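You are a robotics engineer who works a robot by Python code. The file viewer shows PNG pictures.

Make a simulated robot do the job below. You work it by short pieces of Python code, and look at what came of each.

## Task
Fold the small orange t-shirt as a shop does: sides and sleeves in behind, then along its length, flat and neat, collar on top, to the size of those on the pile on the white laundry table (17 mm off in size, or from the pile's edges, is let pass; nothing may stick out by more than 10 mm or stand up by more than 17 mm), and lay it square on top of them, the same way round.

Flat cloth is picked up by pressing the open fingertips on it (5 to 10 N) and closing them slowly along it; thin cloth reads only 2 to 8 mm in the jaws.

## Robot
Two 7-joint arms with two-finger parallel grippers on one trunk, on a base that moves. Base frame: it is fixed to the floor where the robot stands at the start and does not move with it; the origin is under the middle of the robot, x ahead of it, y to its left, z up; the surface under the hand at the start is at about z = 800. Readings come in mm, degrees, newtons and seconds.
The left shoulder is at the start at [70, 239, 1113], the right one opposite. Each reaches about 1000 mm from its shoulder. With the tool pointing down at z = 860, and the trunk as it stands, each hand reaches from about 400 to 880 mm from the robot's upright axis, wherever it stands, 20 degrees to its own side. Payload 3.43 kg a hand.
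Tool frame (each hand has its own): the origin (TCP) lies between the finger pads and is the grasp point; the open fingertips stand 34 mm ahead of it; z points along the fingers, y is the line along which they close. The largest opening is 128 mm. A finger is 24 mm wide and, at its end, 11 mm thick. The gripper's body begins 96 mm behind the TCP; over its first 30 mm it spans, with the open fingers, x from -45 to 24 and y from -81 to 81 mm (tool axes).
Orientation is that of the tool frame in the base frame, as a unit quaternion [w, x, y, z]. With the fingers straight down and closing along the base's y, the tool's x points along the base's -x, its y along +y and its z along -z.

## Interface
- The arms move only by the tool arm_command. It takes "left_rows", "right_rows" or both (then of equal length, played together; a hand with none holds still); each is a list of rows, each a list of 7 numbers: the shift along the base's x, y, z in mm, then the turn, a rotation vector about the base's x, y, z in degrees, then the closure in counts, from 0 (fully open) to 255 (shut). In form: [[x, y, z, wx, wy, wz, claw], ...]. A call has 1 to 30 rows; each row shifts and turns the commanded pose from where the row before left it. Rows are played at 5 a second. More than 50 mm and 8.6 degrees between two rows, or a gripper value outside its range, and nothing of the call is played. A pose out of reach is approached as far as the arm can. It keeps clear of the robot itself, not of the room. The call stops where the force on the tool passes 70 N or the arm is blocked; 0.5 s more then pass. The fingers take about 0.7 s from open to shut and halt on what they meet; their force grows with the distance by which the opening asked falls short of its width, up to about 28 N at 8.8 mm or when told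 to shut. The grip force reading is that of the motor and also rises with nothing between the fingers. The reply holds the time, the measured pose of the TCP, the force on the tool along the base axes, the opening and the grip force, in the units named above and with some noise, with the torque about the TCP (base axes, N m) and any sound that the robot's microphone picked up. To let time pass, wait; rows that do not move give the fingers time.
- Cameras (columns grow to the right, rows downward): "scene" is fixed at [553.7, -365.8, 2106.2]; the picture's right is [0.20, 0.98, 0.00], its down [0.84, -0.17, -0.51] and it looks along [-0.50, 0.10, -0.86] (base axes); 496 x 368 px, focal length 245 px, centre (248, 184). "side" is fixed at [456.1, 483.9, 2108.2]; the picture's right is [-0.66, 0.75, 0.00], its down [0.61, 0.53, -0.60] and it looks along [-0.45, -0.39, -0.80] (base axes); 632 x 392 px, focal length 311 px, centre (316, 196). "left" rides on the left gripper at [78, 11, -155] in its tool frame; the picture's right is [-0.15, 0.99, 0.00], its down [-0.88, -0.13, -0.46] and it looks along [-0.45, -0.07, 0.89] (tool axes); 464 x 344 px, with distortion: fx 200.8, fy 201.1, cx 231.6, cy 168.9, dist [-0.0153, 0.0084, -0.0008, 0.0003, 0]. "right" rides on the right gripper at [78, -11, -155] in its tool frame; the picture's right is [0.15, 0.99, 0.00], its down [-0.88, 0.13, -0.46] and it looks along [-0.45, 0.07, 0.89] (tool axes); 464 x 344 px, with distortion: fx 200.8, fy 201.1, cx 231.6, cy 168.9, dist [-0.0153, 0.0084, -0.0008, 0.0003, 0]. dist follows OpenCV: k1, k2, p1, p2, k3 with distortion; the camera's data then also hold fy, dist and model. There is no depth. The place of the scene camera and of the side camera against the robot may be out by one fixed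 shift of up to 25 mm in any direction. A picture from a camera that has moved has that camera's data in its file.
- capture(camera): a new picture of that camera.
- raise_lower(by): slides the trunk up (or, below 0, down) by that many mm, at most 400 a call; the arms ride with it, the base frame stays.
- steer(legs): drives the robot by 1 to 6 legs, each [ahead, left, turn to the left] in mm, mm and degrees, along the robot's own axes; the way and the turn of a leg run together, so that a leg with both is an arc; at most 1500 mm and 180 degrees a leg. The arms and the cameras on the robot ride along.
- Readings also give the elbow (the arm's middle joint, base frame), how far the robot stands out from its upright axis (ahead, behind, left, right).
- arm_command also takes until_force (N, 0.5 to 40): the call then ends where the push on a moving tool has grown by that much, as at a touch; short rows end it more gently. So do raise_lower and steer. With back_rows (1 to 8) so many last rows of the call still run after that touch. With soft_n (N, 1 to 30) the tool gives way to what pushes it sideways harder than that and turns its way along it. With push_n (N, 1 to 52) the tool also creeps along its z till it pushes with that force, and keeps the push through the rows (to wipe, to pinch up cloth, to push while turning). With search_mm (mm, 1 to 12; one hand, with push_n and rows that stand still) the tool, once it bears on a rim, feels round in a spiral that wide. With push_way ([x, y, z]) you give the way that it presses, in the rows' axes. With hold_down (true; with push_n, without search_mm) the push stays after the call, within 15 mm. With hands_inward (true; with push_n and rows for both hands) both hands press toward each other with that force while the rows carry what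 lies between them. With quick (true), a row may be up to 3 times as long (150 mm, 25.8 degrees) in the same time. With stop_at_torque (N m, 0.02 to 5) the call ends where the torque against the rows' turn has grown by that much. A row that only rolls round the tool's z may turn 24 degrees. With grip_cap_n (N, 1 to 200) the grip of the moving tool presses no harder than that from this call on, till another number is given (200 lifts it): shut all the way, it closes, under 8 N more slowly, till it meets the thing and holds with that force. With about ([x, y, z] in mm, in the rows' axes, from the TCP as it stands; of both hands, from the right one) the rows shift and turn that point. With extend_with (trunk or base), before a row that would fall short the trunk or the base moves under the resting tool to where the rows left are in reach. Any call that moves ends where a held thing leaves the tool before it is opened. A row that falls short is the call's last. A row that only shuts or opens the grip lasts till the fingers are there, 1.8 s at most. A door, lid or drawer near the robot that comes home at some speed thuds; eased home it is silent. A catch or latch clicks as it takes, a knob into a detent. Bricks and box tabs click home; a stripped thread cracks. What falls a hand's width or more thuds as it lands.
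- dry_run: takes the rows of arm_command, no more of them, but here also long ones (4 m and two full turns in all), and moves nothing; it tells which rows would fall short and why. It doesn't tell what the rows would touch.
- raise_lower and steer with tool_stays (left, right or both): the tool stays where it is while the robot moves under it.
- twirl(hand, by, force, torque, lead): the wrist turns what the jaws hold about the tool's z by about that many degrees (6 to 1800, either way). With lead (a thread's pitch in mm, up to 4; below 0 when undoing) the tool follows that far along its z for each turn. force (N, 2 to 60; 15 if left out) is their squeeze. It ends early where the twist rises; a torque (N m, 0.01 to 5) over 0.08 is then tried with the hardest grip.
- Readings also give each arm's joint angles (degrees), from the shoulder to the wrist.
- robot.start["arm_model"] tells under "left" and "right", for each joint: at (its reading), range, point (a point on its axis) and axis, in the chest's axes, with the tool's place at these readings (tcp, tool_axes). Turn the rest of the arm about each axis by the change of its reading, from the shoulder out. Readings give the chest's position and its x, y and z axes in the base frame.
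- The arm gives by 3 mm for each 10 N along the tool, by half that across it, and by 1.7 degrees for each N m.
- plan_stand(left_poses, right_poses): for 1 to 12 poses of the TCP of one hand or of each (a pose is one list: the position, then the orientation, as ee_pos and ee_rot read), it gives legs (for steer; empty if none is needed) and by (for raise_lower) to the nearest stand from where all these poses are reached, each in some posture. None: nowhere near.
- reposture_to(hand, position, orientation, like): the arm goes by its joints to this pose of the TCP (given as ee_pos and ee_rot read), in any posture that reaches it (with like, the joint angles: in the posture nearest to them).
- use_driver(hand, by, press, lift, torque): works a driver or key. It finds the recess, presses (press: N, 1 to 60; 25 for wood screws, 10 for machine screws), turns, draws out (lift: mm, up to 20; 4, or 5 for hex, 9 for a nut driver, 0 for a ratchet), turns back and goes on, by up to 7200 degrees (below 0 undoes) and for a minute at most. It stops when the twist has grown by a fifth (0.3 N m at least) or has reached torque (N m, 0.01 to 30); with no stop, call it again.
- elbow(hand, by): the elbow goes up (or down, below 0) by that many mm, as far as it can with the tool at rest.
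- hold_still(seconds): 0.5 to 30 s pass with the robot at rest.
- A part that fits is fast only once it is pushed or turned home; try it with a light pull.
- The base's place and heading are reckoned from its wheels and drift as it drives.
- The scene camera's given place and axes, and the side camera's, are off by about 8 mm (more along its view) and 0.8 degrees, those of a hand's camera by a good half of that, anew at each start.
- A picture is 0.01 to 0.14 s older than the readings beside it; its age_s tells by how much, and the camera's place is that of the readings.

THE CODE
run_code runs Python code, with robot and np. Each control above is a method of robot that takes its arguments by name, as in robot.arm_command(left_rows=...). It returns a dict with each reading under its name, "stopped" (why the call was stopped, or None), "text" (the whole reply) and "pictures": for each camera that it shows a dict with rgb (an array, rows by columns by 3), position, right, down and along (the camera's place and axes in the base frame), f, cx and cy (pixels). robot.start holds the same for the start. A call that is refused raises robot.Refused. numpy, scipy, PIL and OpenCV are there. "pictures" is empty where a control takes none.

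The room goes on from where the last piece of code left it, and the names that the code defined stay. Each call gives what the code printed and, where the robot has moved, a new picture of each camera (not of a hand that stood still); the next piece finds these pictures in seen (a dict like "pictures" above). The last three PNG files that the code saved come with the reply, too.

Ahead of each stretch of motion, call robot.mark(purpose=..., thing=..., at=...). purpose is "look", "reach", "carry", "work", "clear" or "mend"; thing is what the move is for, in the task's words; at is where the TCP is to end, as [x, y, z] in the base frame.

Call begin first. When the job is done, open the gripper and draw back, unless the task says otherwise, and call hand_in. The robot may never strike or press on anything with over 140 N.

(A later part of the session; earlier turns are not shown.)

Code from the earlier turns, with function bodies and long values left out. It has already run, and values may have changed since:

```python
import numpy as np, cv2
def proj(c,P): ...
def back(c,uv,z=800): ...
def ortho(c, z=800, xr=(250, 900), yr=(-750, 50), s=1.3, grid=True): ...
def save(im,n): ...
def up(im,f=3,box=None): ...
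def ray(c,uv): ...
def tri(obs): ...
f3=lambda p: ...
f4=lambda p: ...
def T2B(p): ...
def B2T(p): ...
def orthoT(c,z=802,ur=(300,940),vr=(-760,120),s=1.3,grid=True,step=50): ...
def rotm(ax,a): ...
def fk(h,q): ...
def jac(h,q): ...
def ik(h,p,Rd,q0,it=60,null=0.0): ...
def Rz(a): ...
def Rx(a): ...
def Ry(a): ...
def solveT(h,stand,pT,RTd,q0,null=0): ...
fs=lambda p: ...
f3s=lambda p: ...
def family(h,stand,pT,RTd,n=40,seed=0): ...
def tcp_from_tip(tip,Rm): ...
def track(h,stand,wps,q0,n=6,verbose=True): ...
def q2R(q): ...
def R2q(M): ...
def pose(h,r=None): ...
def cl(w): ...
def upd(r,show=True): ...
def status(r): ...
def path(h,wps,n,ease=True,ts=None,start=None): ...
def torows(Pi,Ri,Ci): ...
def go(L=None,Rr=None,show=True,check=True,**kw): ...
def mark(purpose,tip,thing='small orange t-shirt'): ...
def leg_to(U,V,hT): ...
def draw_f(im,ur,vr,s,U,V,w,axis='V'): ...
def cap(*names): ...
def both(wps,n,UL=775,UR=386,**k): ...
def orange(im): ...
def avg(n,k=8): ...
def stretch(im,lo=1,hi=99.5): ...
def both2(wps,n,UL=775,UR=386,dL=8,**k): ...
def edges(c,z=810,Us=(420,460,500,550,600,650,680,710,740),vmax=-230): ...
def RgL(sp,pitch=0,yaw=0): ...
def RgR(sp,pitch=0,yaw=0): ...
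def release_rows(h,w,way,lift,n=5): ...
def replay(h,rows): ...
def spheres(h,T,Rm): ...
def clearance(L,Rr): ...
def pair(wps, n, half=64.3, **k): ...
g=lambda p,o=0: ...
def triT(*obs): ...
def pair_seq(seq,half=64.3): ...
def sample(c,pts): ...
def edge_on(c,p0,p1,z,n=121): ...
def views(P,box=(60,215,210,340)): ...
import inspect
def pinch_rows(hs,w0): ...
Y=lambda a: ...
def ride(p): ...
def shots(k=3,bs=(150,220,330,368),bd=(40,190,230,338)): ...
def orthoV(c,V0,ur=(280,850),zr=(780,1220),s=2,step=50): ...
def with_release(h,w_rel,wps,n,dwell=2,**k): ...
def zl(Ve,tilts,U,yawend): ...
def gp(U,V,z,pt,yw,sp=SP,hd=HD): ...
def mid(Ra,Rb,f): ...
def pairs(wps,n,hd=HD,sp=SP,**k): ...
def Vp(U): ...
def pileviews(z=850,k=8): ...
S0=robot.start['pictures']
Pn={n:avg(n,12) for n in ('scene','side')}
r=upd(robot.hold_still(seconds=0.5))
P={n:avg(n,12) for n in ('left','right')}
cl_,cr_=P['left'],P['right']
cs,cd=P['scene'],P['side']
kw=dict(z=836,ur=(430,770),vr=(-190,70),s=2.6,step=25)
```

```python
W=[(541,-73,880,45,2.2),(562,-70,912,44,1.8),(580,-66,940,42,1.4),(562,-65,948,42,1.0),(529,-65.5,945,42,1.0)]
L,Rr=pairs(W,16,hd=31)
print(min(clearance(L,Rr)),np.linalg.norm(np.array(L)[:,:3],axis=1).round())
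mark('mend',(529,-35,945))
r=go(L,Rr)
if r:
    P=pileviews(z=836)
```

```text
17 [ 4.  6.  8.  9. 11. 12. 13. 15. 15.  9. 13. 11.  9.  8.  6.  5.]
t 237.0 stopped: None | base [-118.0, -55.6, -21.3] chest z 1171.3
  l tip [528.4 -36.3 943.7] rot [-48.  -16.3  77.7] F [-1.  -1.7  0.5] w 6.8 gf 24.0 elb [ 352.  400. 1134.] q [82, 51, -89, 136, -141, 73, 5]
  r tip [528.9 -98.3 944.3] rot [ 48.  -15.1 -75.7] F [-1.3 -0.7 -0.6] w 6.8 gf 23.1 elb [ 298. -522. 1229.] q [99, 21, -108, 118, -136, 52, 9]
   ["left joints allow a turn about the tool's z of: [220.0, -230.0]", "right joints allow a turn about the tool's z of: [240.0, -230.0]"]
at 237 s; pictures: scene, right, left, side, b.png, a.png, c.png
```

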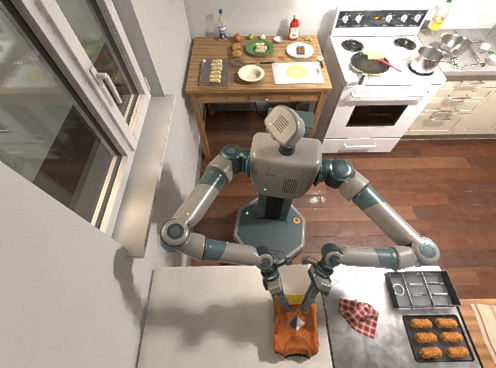

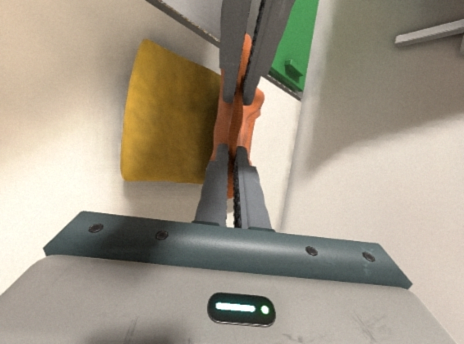

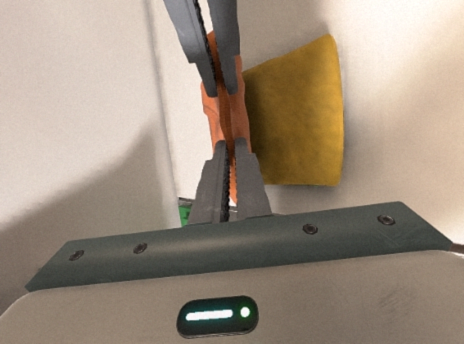

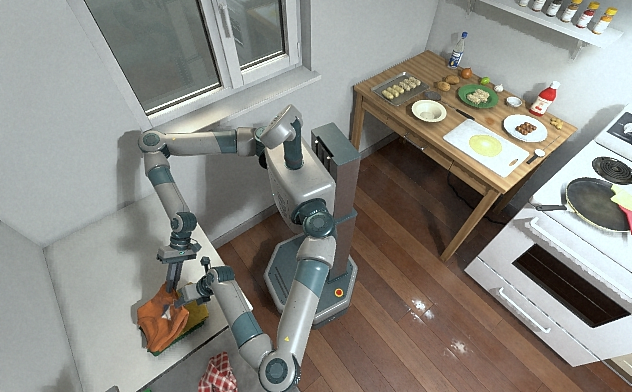

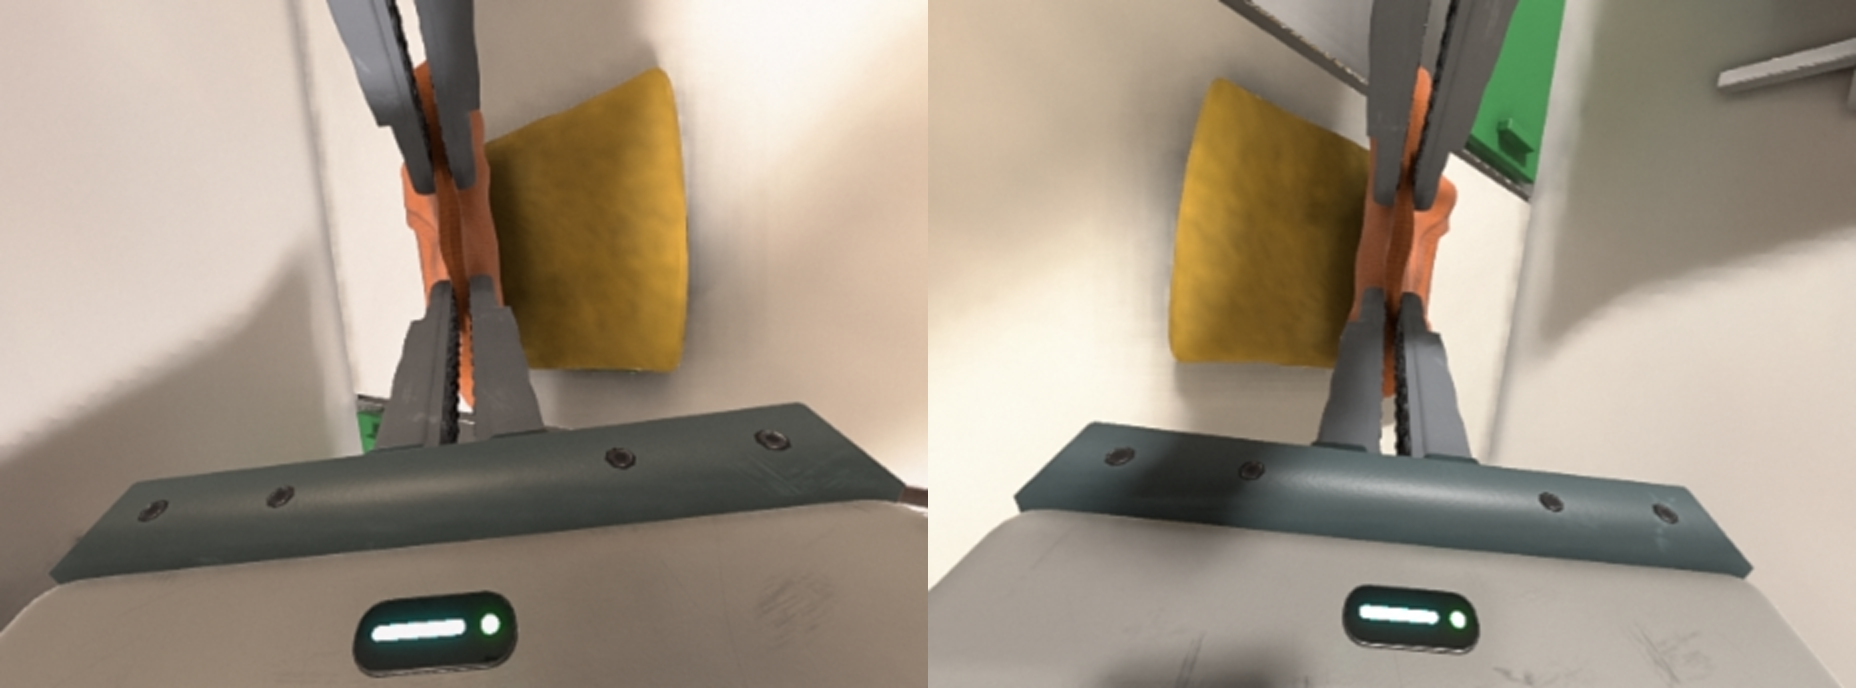

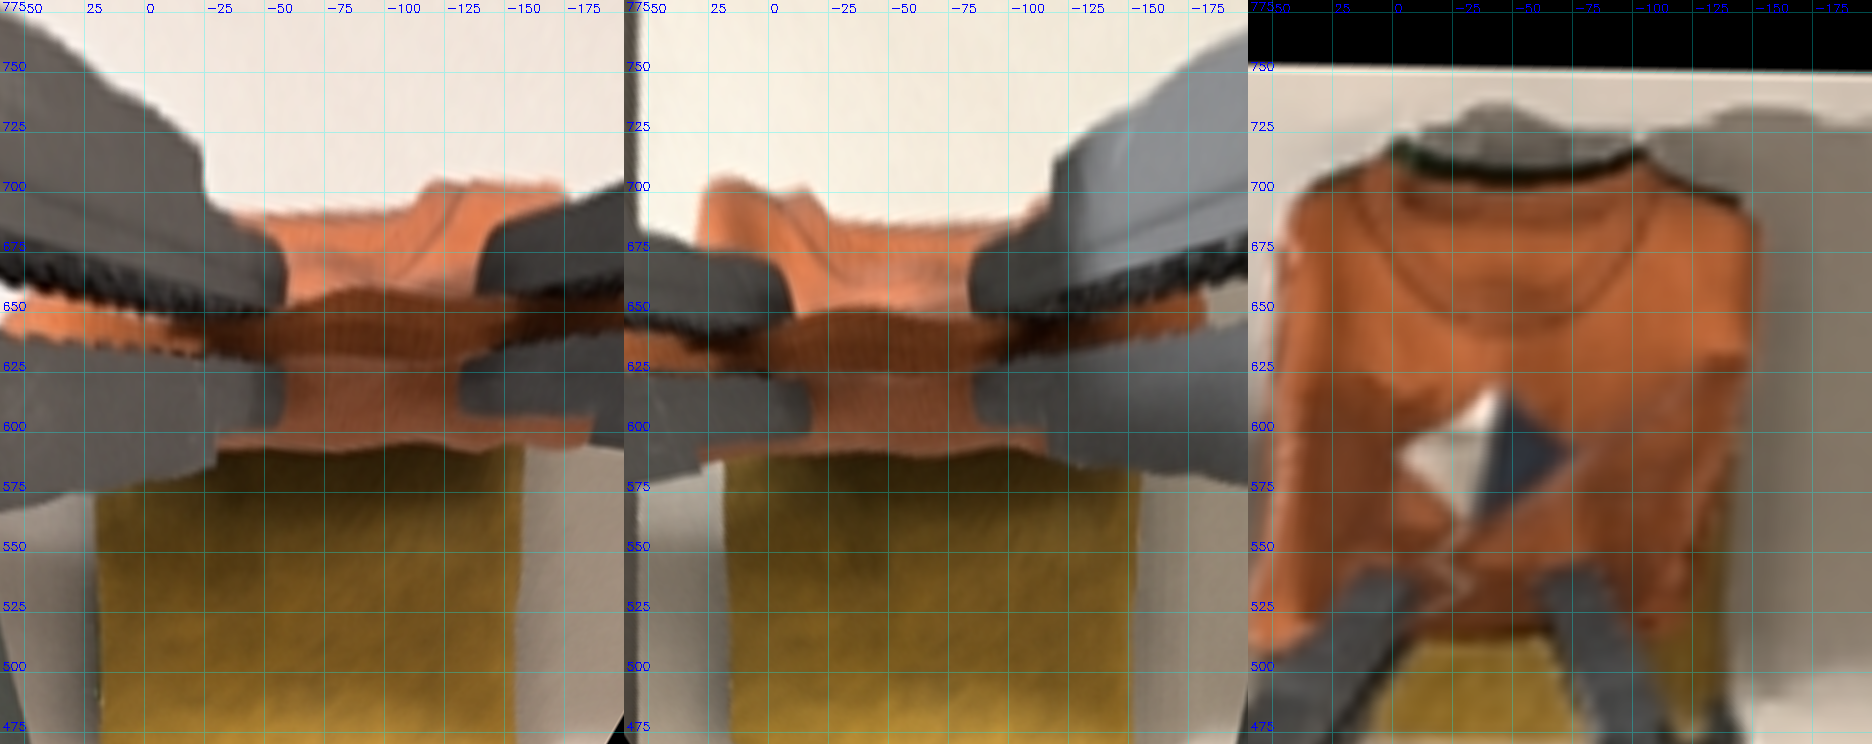

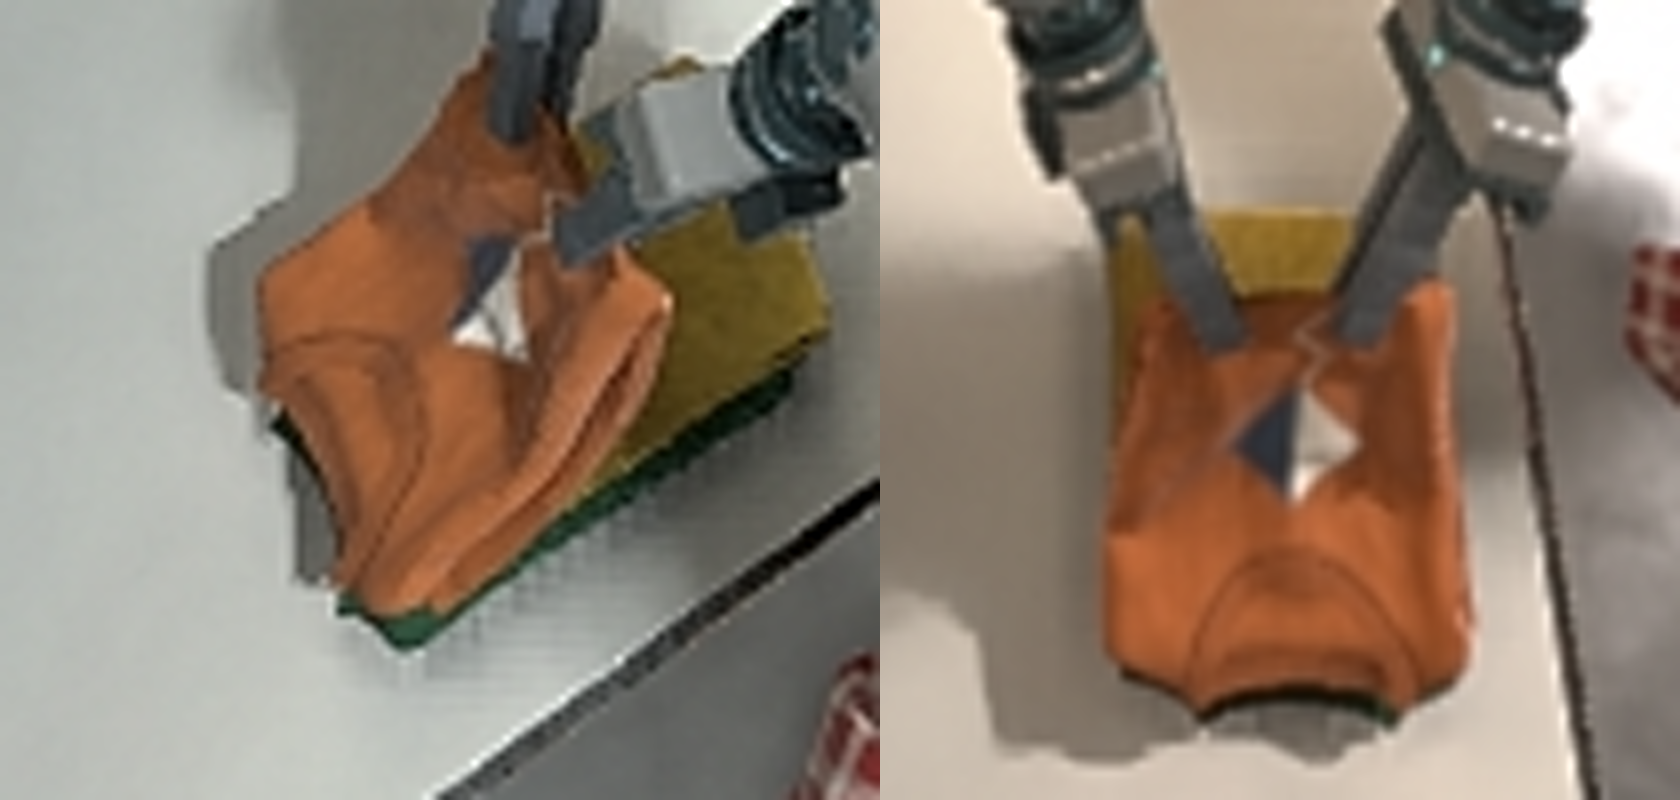

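```python
W=[(513,-64,941,42,1.0),(492,-66,902,43,1.0),(484,-67.5,875,44,1.0),(482,-68,860,44,1.0)]
L,Rr=pairs(W,12,hd=31)
print(min(clearance(L,Rr)),np.linalg.norm(np.array(L)[:,:3],axis=1).round())
mark('carry',(482,-37,860))
r=go(L,Rr)
def pileviews(z=850,k=8,ur=(420,760)):
    P={n:avg(n,k) for n in ('left','right','scene','side')}
    save(np.hstack([up(P['left']['rgb'],2),up(P['right']['rgb'],2)]),'/tmp/b.png')
    kw=dict(z=z,ur=ur,vr=(-200,60),s=2.4,step=25)
    save(np.hstack([orthoT(P[n],**kw) for n in ('left','right','scene')]),'/tmp/a.png')
    save(np.hstack([up(P['side']['rgb'],9,(120,275,225,370)),up(P['scene']['rgb'],9,(250,273,340,368))]),'/tmp/c.png')
    return P
if r: P=pileviews(z=850)
```

```text
17 [ 5.  7.  7.  9. 12. 14. 13. 11. 10.  8.  6.  4.]
t 240.4 stopped: None | base [-118.0, -55.6, -21.3] chest z 1170.6
  l tip [480.3 -37.5 860.8] rot [-48.9 -17.4  76.8] F [-2.  -1.9  1.7] w 6.8 gf 24.0 elb [ 343.  396. 1072.] q [71, 50, -95, 141, -160, 75, 11]
  r tip [482.5 -99.  860.8] rot [ 49.3 -16.8 -75.2] F [-1.6 -0.4  1.2] w 6.8 gf 23.4 elb [ 301. -525. 1146.] q [88, 21, -111, 124, -155, 60, 17]
   ["left joints allow a turn about the tool's z of: [200.0, -230.0]", "right joints allow a turn about the tool's z of: [230.0, -220.0]"]
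at 241 s; pictures: scene, right, left, side, b.png, a.png, c.png
```

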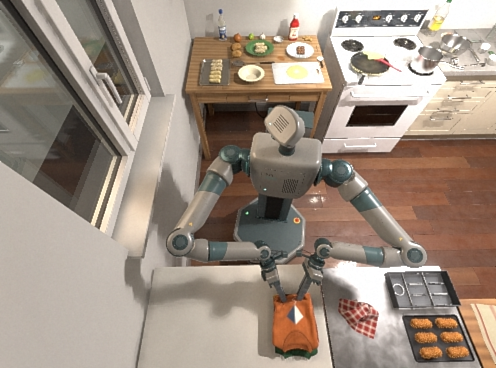

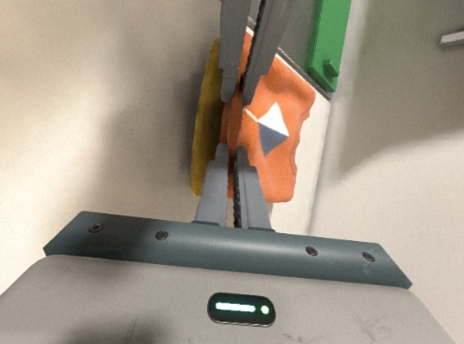

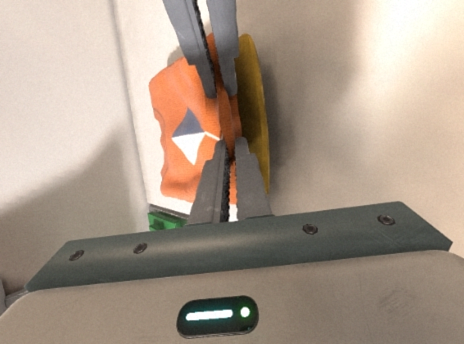

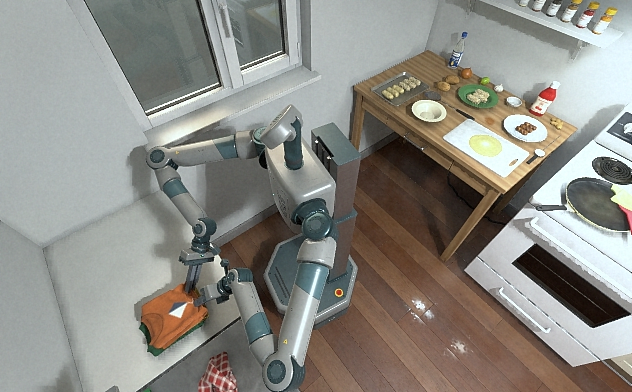

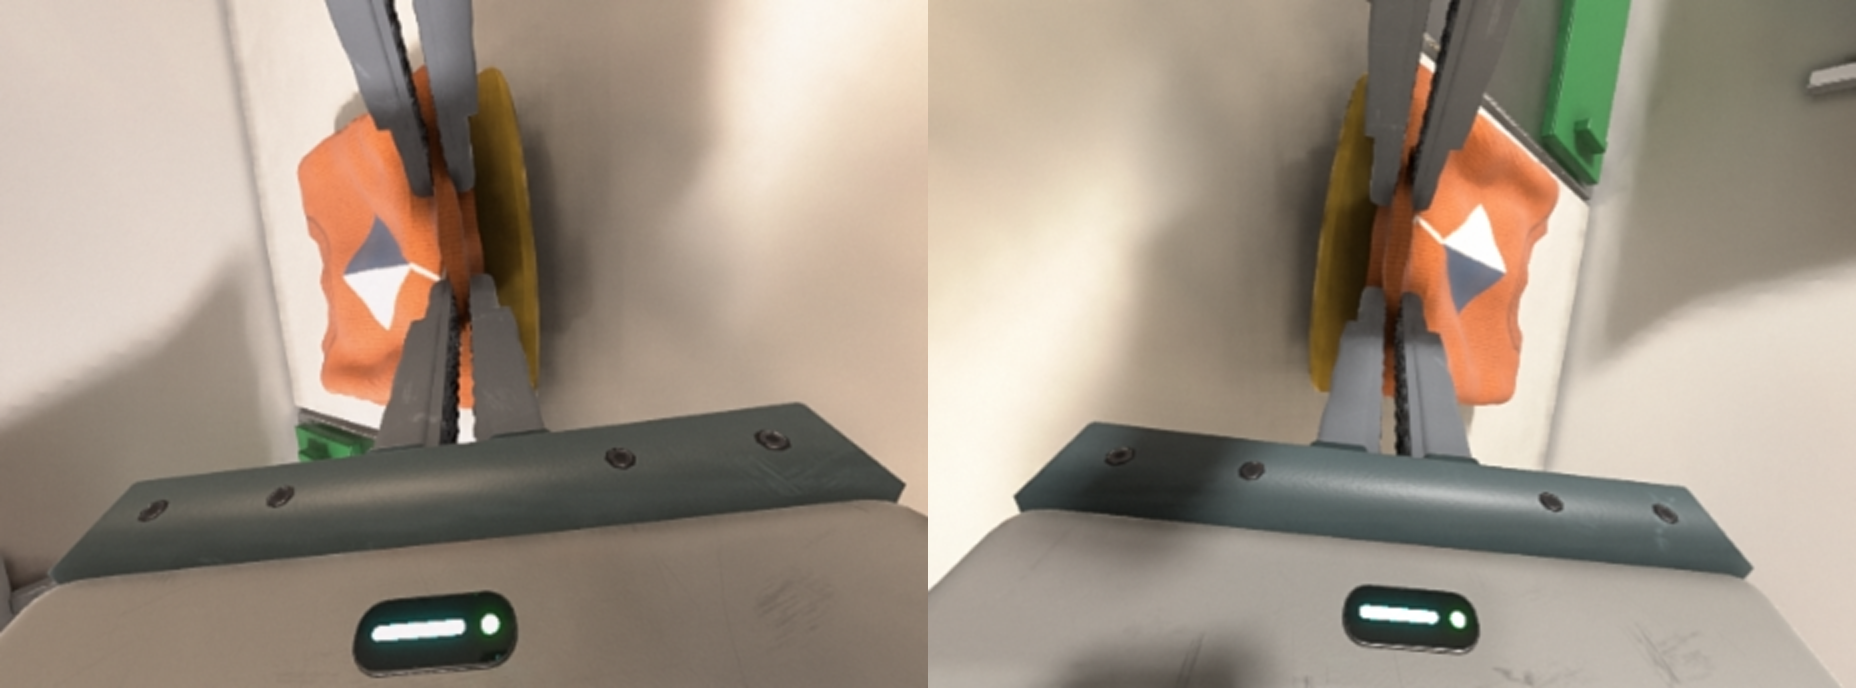

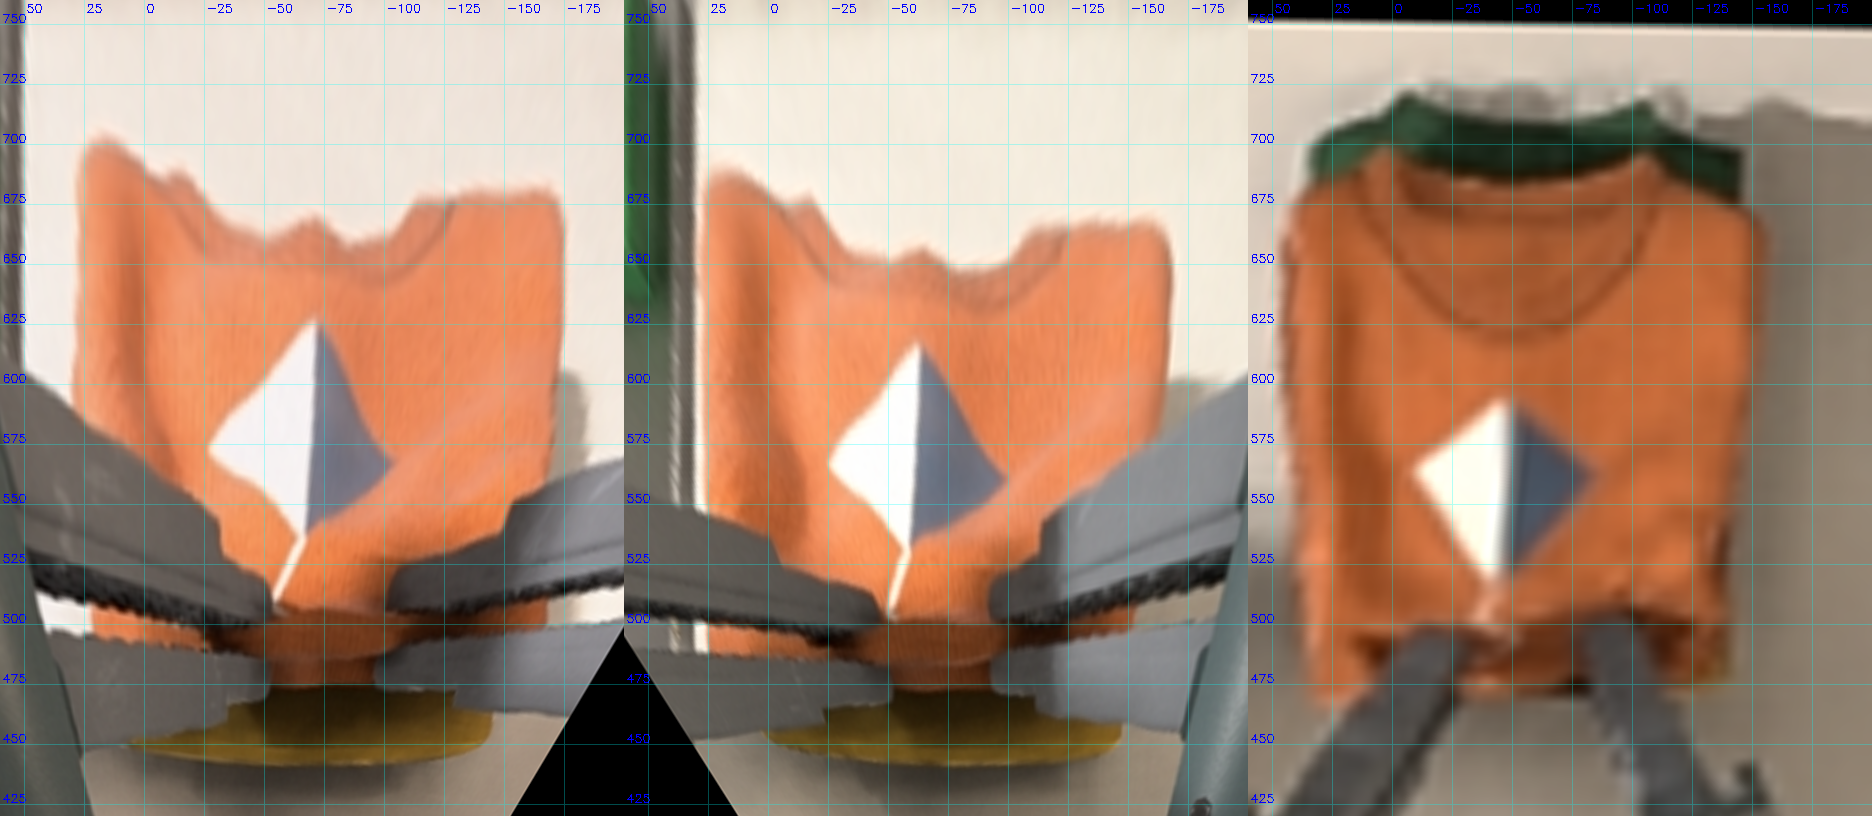

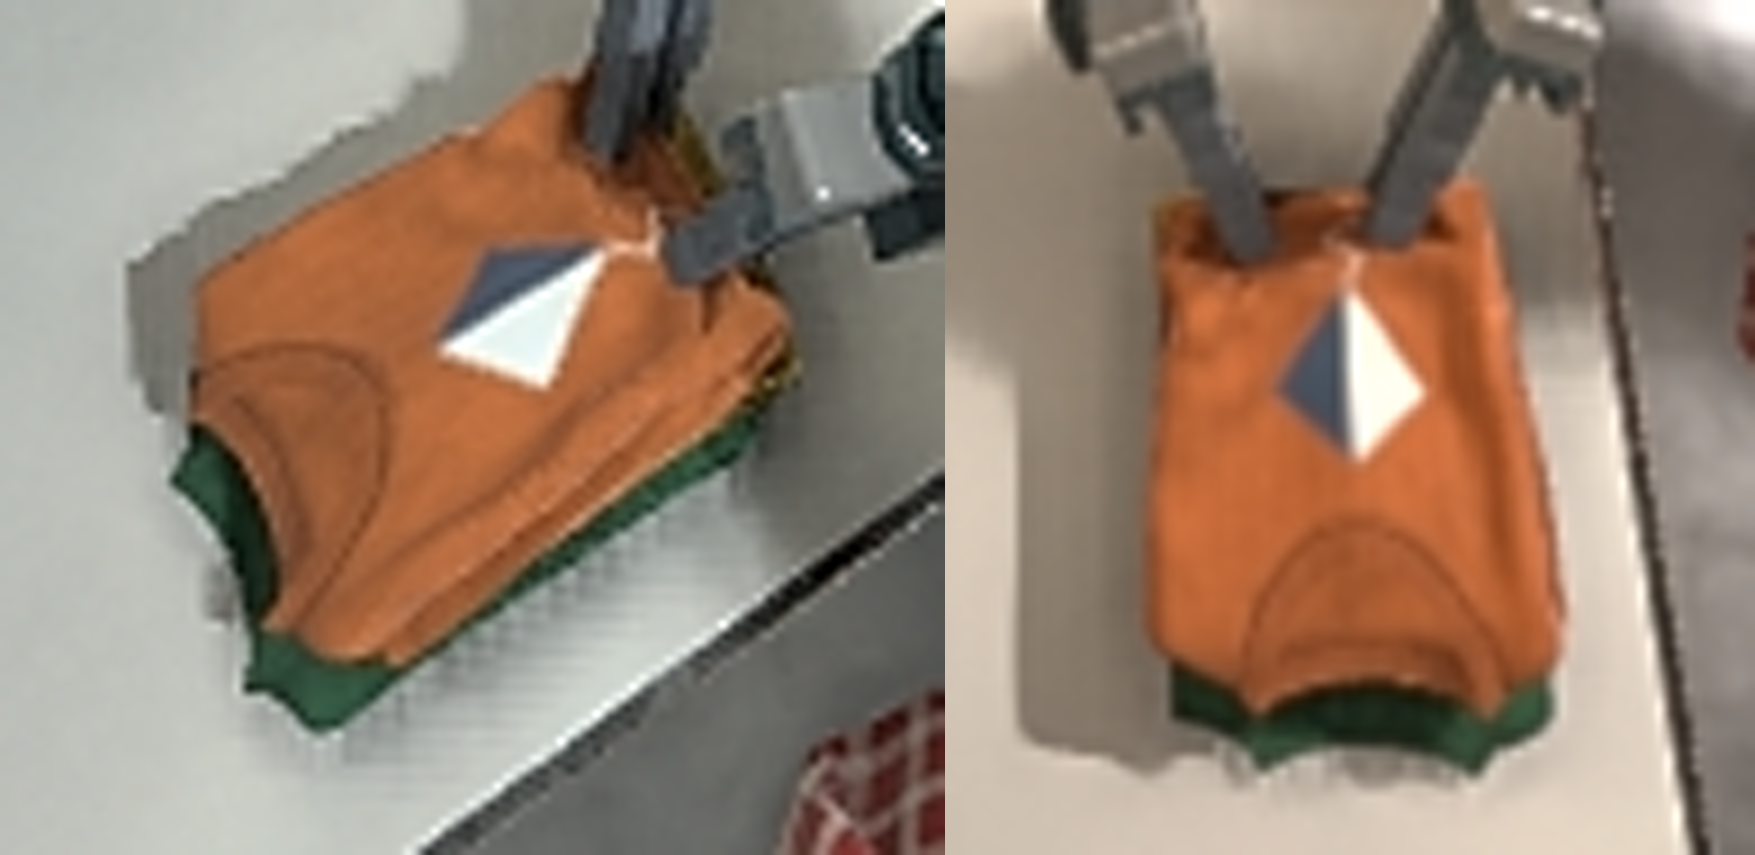

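```python
W=[((467,-68,878,41,1.0),40,20),((455,-68,922,26,1.0),58,30),((458,-68,958,8,1.0),72,45)]
GL=[];GR=[]
for w,hd,op in W:
    a,b=gp(*w,hd=hd); GL.append((a[0],a[1],int(cl(op)))); GR.append((b[0],b[1],int(cl(op))))
ts=np.array([0,0.36,0.7,1])
L=with_release('left',20,GL,12,dwell=3,ts=ts); Rr=with_release('right',20,GR,12,dwell=3,ts=ts)
for X in (L,Rr): X[0][2]+=1.5
print(min(clearance(L,Rr)),np.linalg.norm(np.array(L)[:,3:6],axis=1).max())
mark('clear',GL[-1][0])
r=go(L,Rr)
if r: P=pileviews(z=855,k=10)
```

```text
16 5.904645588664229
t 244.2 stopped: None | base [-118.0, -55.6, -21.3] chest z 1170.6
  l tip [457.6   4.1 959.1] rot [-23.6  10.6  87.8] F [-1.3 -0.   0.1] w 46.2 gf 0.1 elb [ 331.  430. 1179.] q [91, 57, -85, 127, -90, 72, -9]
  r tip [ 460.  -139.6  958.9] rot [ 23.2  11.5 -86.1] F [-1.7 -0.8 -1.9] w 45.6 gf 0.0 elb [ 277. -538. 1283.] q [107, 24, -107, 107, -76, 53, -24]
   ["left joints allow a turn about the tool's z of: [160.0, -180.0]", "right joints allow a turn about the tool's z of: [240.0, -150.0]"]
at 244 s; pictures: scene, right, left, side, b.png, a.png, c.png
```

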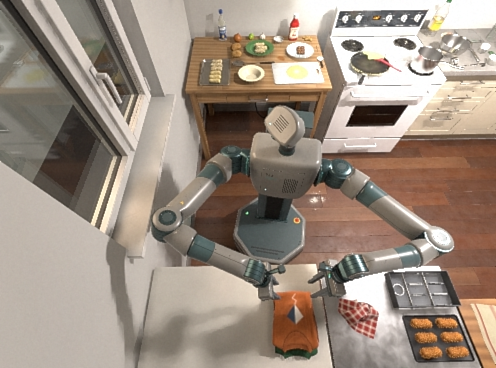

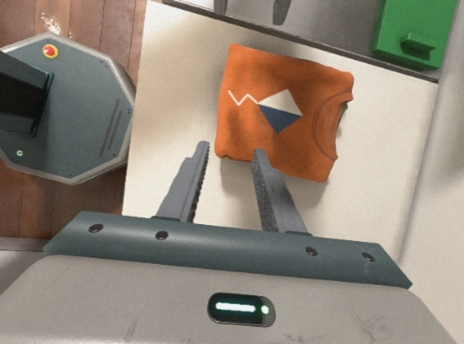

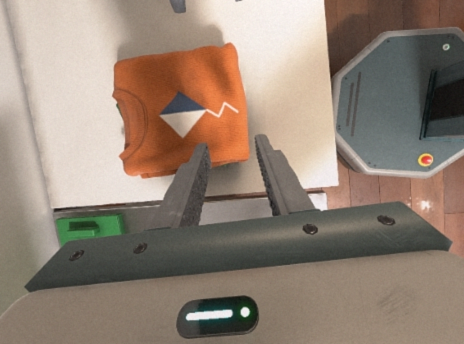

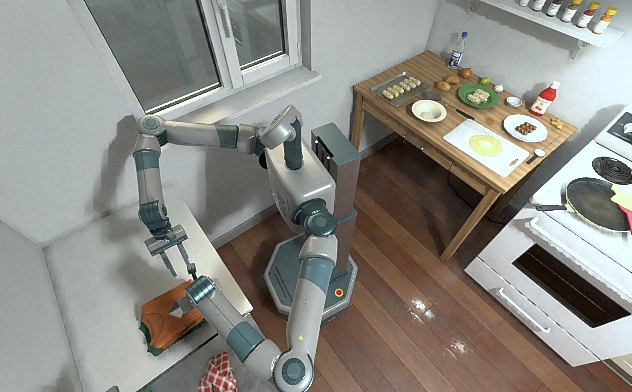

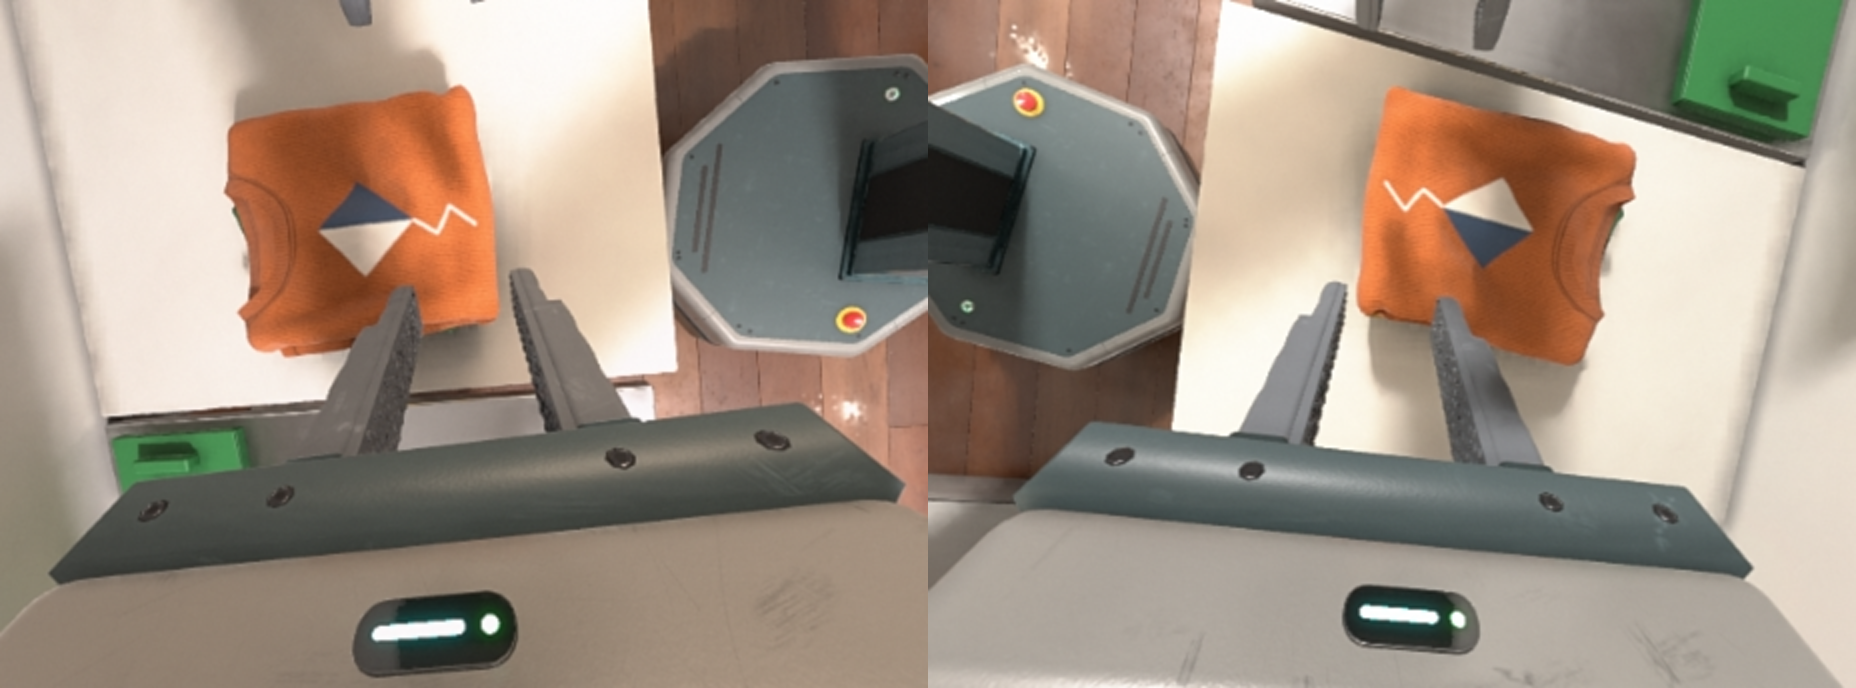

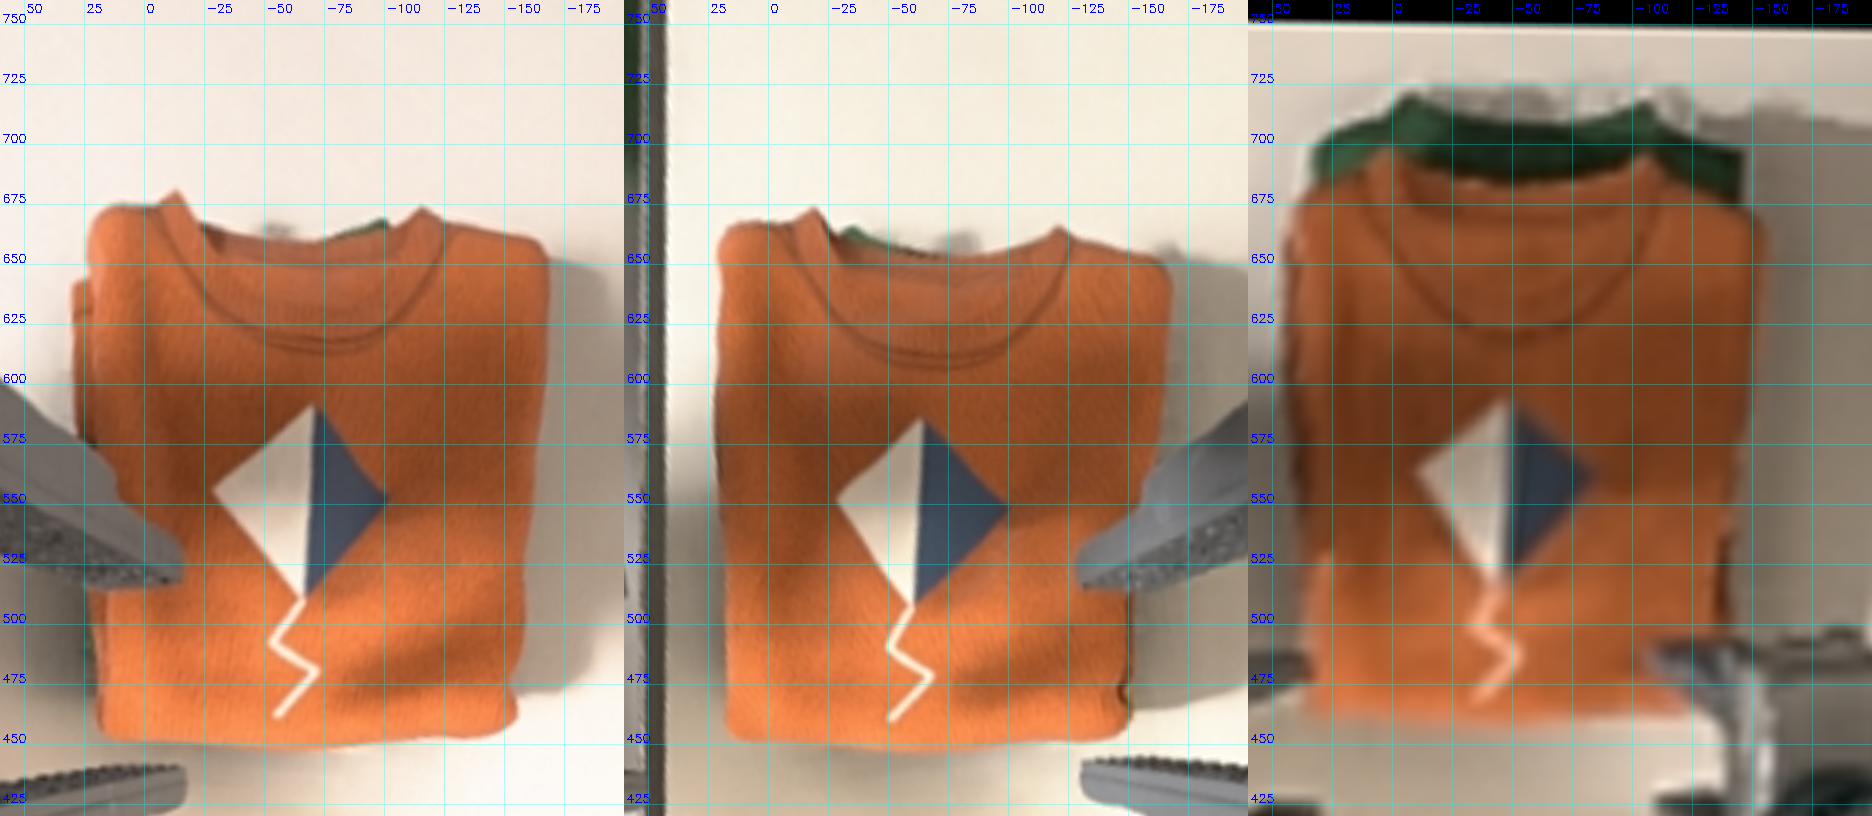

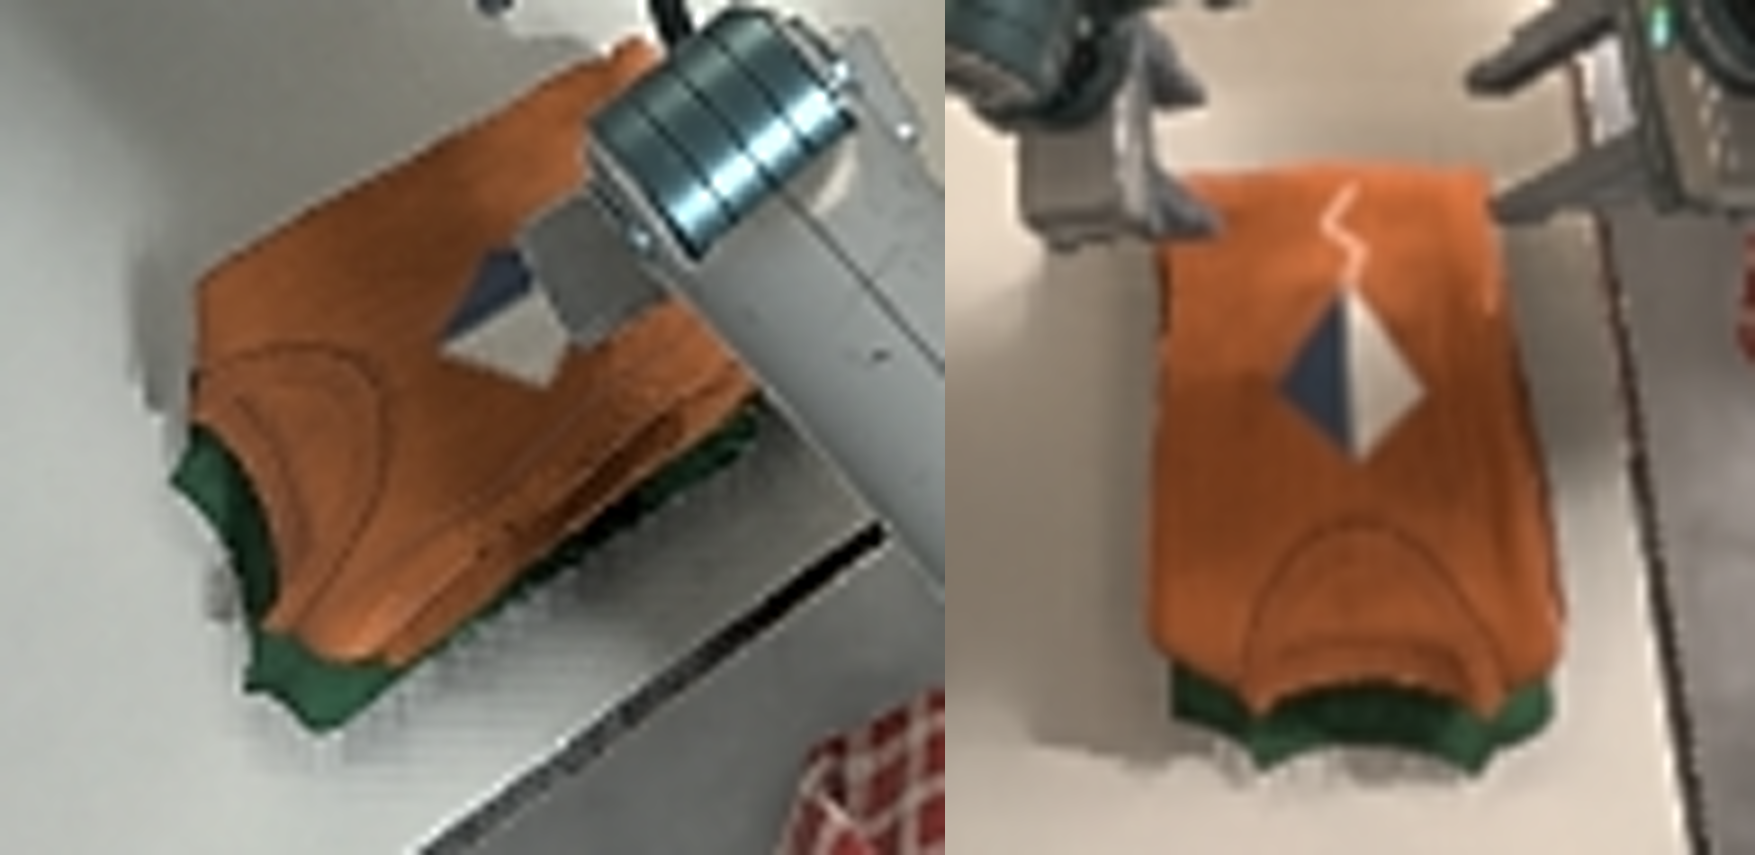

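```python
Pv={n:avg(n,24) for n in ('left','right')}
def sweep(ca,cb,ur,vr,zs,s=1.0,win=17,dU=0.0,scale=1.0):
    def hp(c,z,du,sc):
        us=ur[1]-np.arange(int((ur[1]-ur[0])*s))/s; vs=vr[1]-np.arange(int((vr[1]-vr[0])*s))/s
        V,U=np.meshgrid(vs,us); U0=B2T(c['position'])[0]
        uv,_=proj(c,T2B(np.stack([U0+(U-U0)*sc+du,V,np.full_like(U,z)],-1)))
        g=np.log(c['g']+8)
        im=cv2.remap(g,uv[...,0].astype(np.float32),uv[...,1].astype(np.float32),cv2.INTER_CUBIC)
        return cv2.GaussianBlur(im,(0,0),0.8*s)-cv2.GaussianBlur(im,(0,0),4*s)
    out=[]
    for z in zs:
        a=hp(ca,z,0,1); b=hp(cb,z,dU,scale); bl=lambda x:cv2.GaussianBlur(x,(0,0),win*s/3)
        out.append(bl(a*b)/np.sqrt(bl(a*a)*bl(b*b)+1e-12))
    return np.array(out)
for c in Pv.values(): c['g']=c['rgb'].astype(np.float32).mean(2)
save(np.hstack([up(stretch(Pv['left']['rgb']),6,(100,30,262,190)),up(stretch(Pv['right']['rgb']),6,(205,32,367,192))]),'/tmp/a.png')
zs=np.arange(835,885,1.0); best=None
for dU in (-3,-1.5,0,1.5):
    for sc in (0.955,0.97,0.985):
        C=sweep(Pv['left'],Pv['right'],(460,660),(-140,0),zs[::2],dU=dU,scale=sc); m=C.max(0).mean()
        if best is None or m>best[0]: best=(m,dU,sc)
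print(best)
```

```text
(np.float32(0.7913541), 0, 0.97)
at 244 s; pictures: a.png
```

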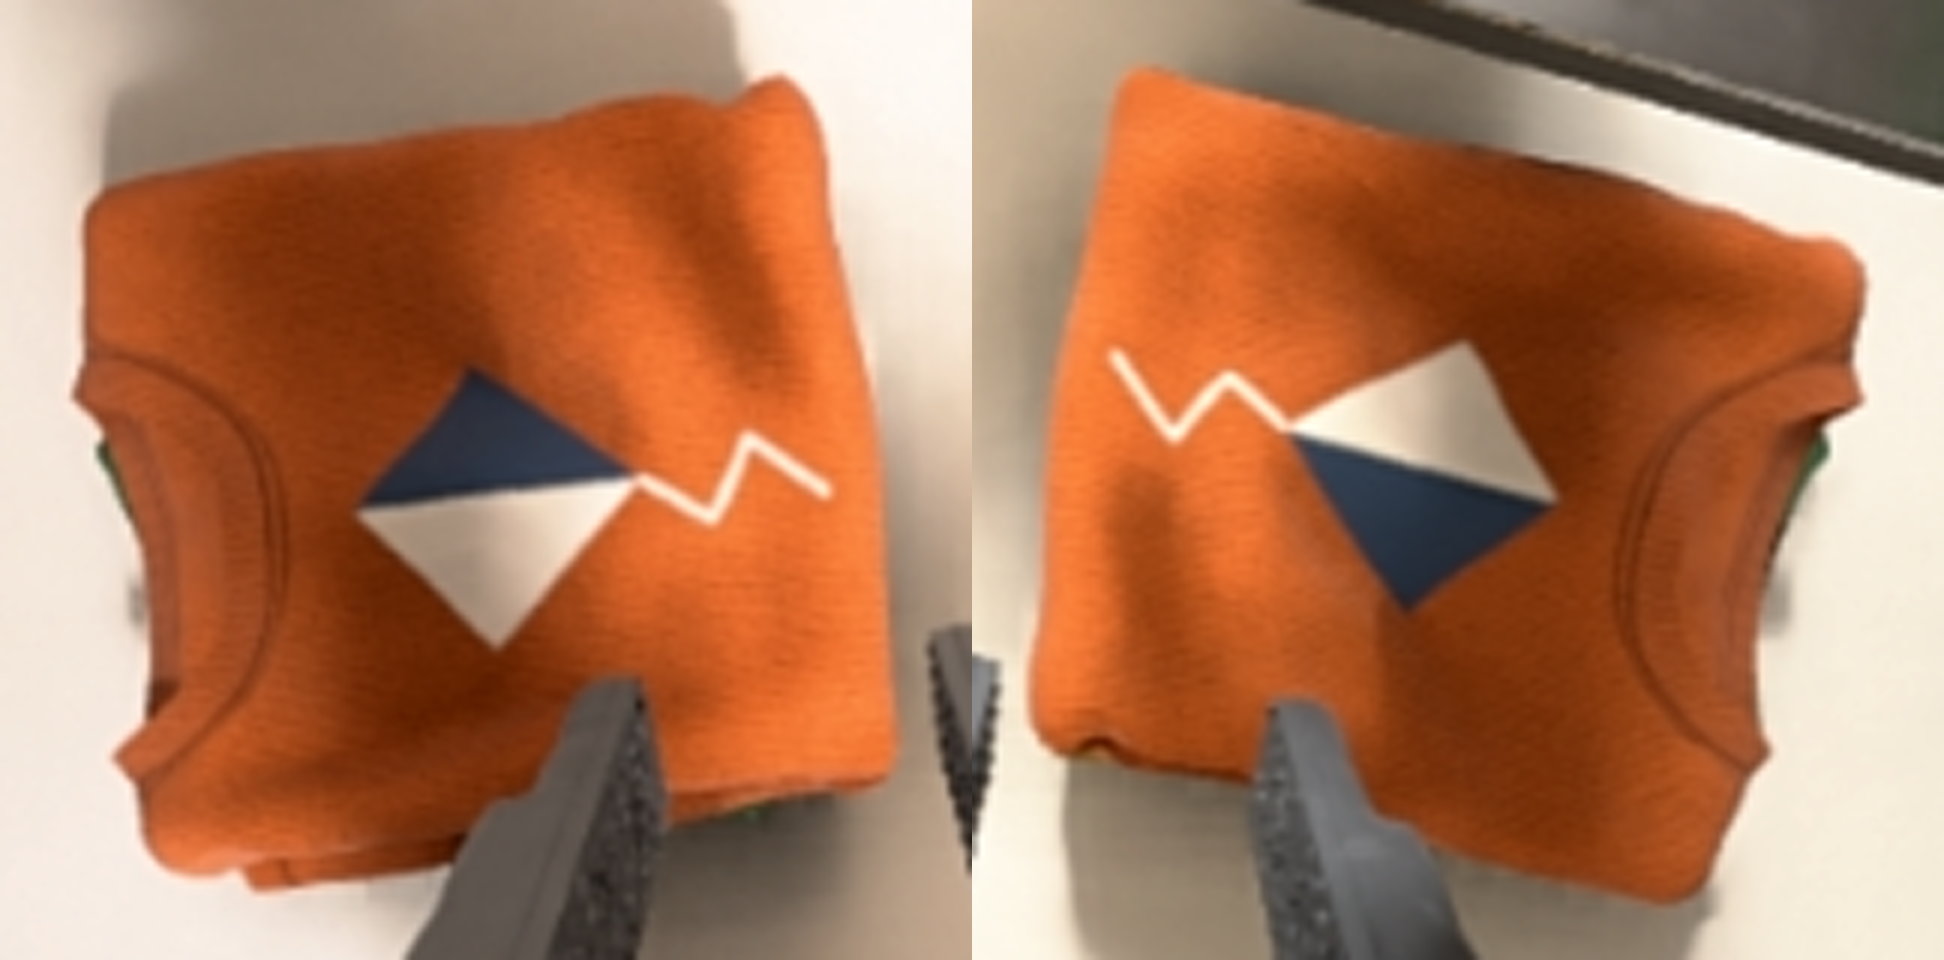

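```python
import matplotlib
```

```text
Traceback (most recent call last):
  File "code99", line 1, in <module>
    import matplotlib
ModuleNotFoundError: No module named 'matplotlib'
at 244 s; pictures: none, as the robot has not moved
```

```python
def hmap(ca,cb,ur,vr,zs,dU=0,sc=0.97,win=21,thr=0.45):
    C=sweep(ca,cb,ur,vr,zs,dU=dU,scale=sc,win=win); Z=zs[C.argmax(0)]; Q=C.max(0)
    im=cv2.applyColorMap(np.clip((Z-zs[0])/(zs[-1]-zs[0])*255,0,255).astype(np.uint8),cv2.COLORMAP_JET)[...,::-1].copy(); im[Q<thr]=0
    im=cv2.resize(im,None,fx=4,fy=4,interpolation=cv2.INTER_NEAREST)
    for i in range(10,Z.shape[0],20):
        for j in range(10,Z.shape[1],15):
            if Q[i,j]>thr: cv2.putText(im,str(int(Z[i,j]-800)),(j*4-10,i*4+5),0,0.55,(0,0,0),2)
    return im,Z,Q
im,Z,Q=hmap(Pv['left'],Pv['right'],(440,690),(-180,40),np.arange(835,885,1.0))
o=orthoT(Pv['left'],z=858,ur=(440,690),vr=(-180,40),s=4,step=25)
save(np.hstack([im,o]),'/tmp/a.png')
Lp=lambda x,y:(100+x/6-0.42,30+y/6-0.42); Rp=lambda x,y:(205+(x-972)/6-0.42,32+y/6-0.42)
for nm,a,b in [('tail',(829,492),(1113,353)),('z1',(750,437),(1175,440)),('z2',(712,520),(1229,375)),('kb',(640,480),(1288,430)),('kt',(357,513),(1558,500)),('kl',(497,651),(1466,341)),('kr',(471,365),(1407,612)),('ctR',(75,395),(1770,752)),('ctL',(113,757),(1866,402))]:
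    print(nm,triT((Pv['left'],Lp(*a)),(Pv['right'],Rp(*b))))
```

```text
tail (array([459.6, -53.3, 863.6]), [0.6, 0.6])
z1 (array([478.2, -70. , 861.3]), [0.3, 0.3])
z2 (array([490. , -51.7, 860.9]), [0.9, 0.9])
kb (array([505.7, -63.1, 866.2]), [0.9, 0.9])
kt (array([581.1, -66.5, 868.5]), [2.0, 2.0])
kl (array([554.3, -27.8, 854.6]), [1.8, 1.8])
kr (array([ 548.4, -100.6,  859.4]), [1.6, 1.6])
ctR (array([ 678.2, -119.6,  844.1]), [2.9, 2.9])
ctL (array([686.6, -14.1, 844.3]), [2.3, 2.3])
at 244 s; pictures: a.png
```

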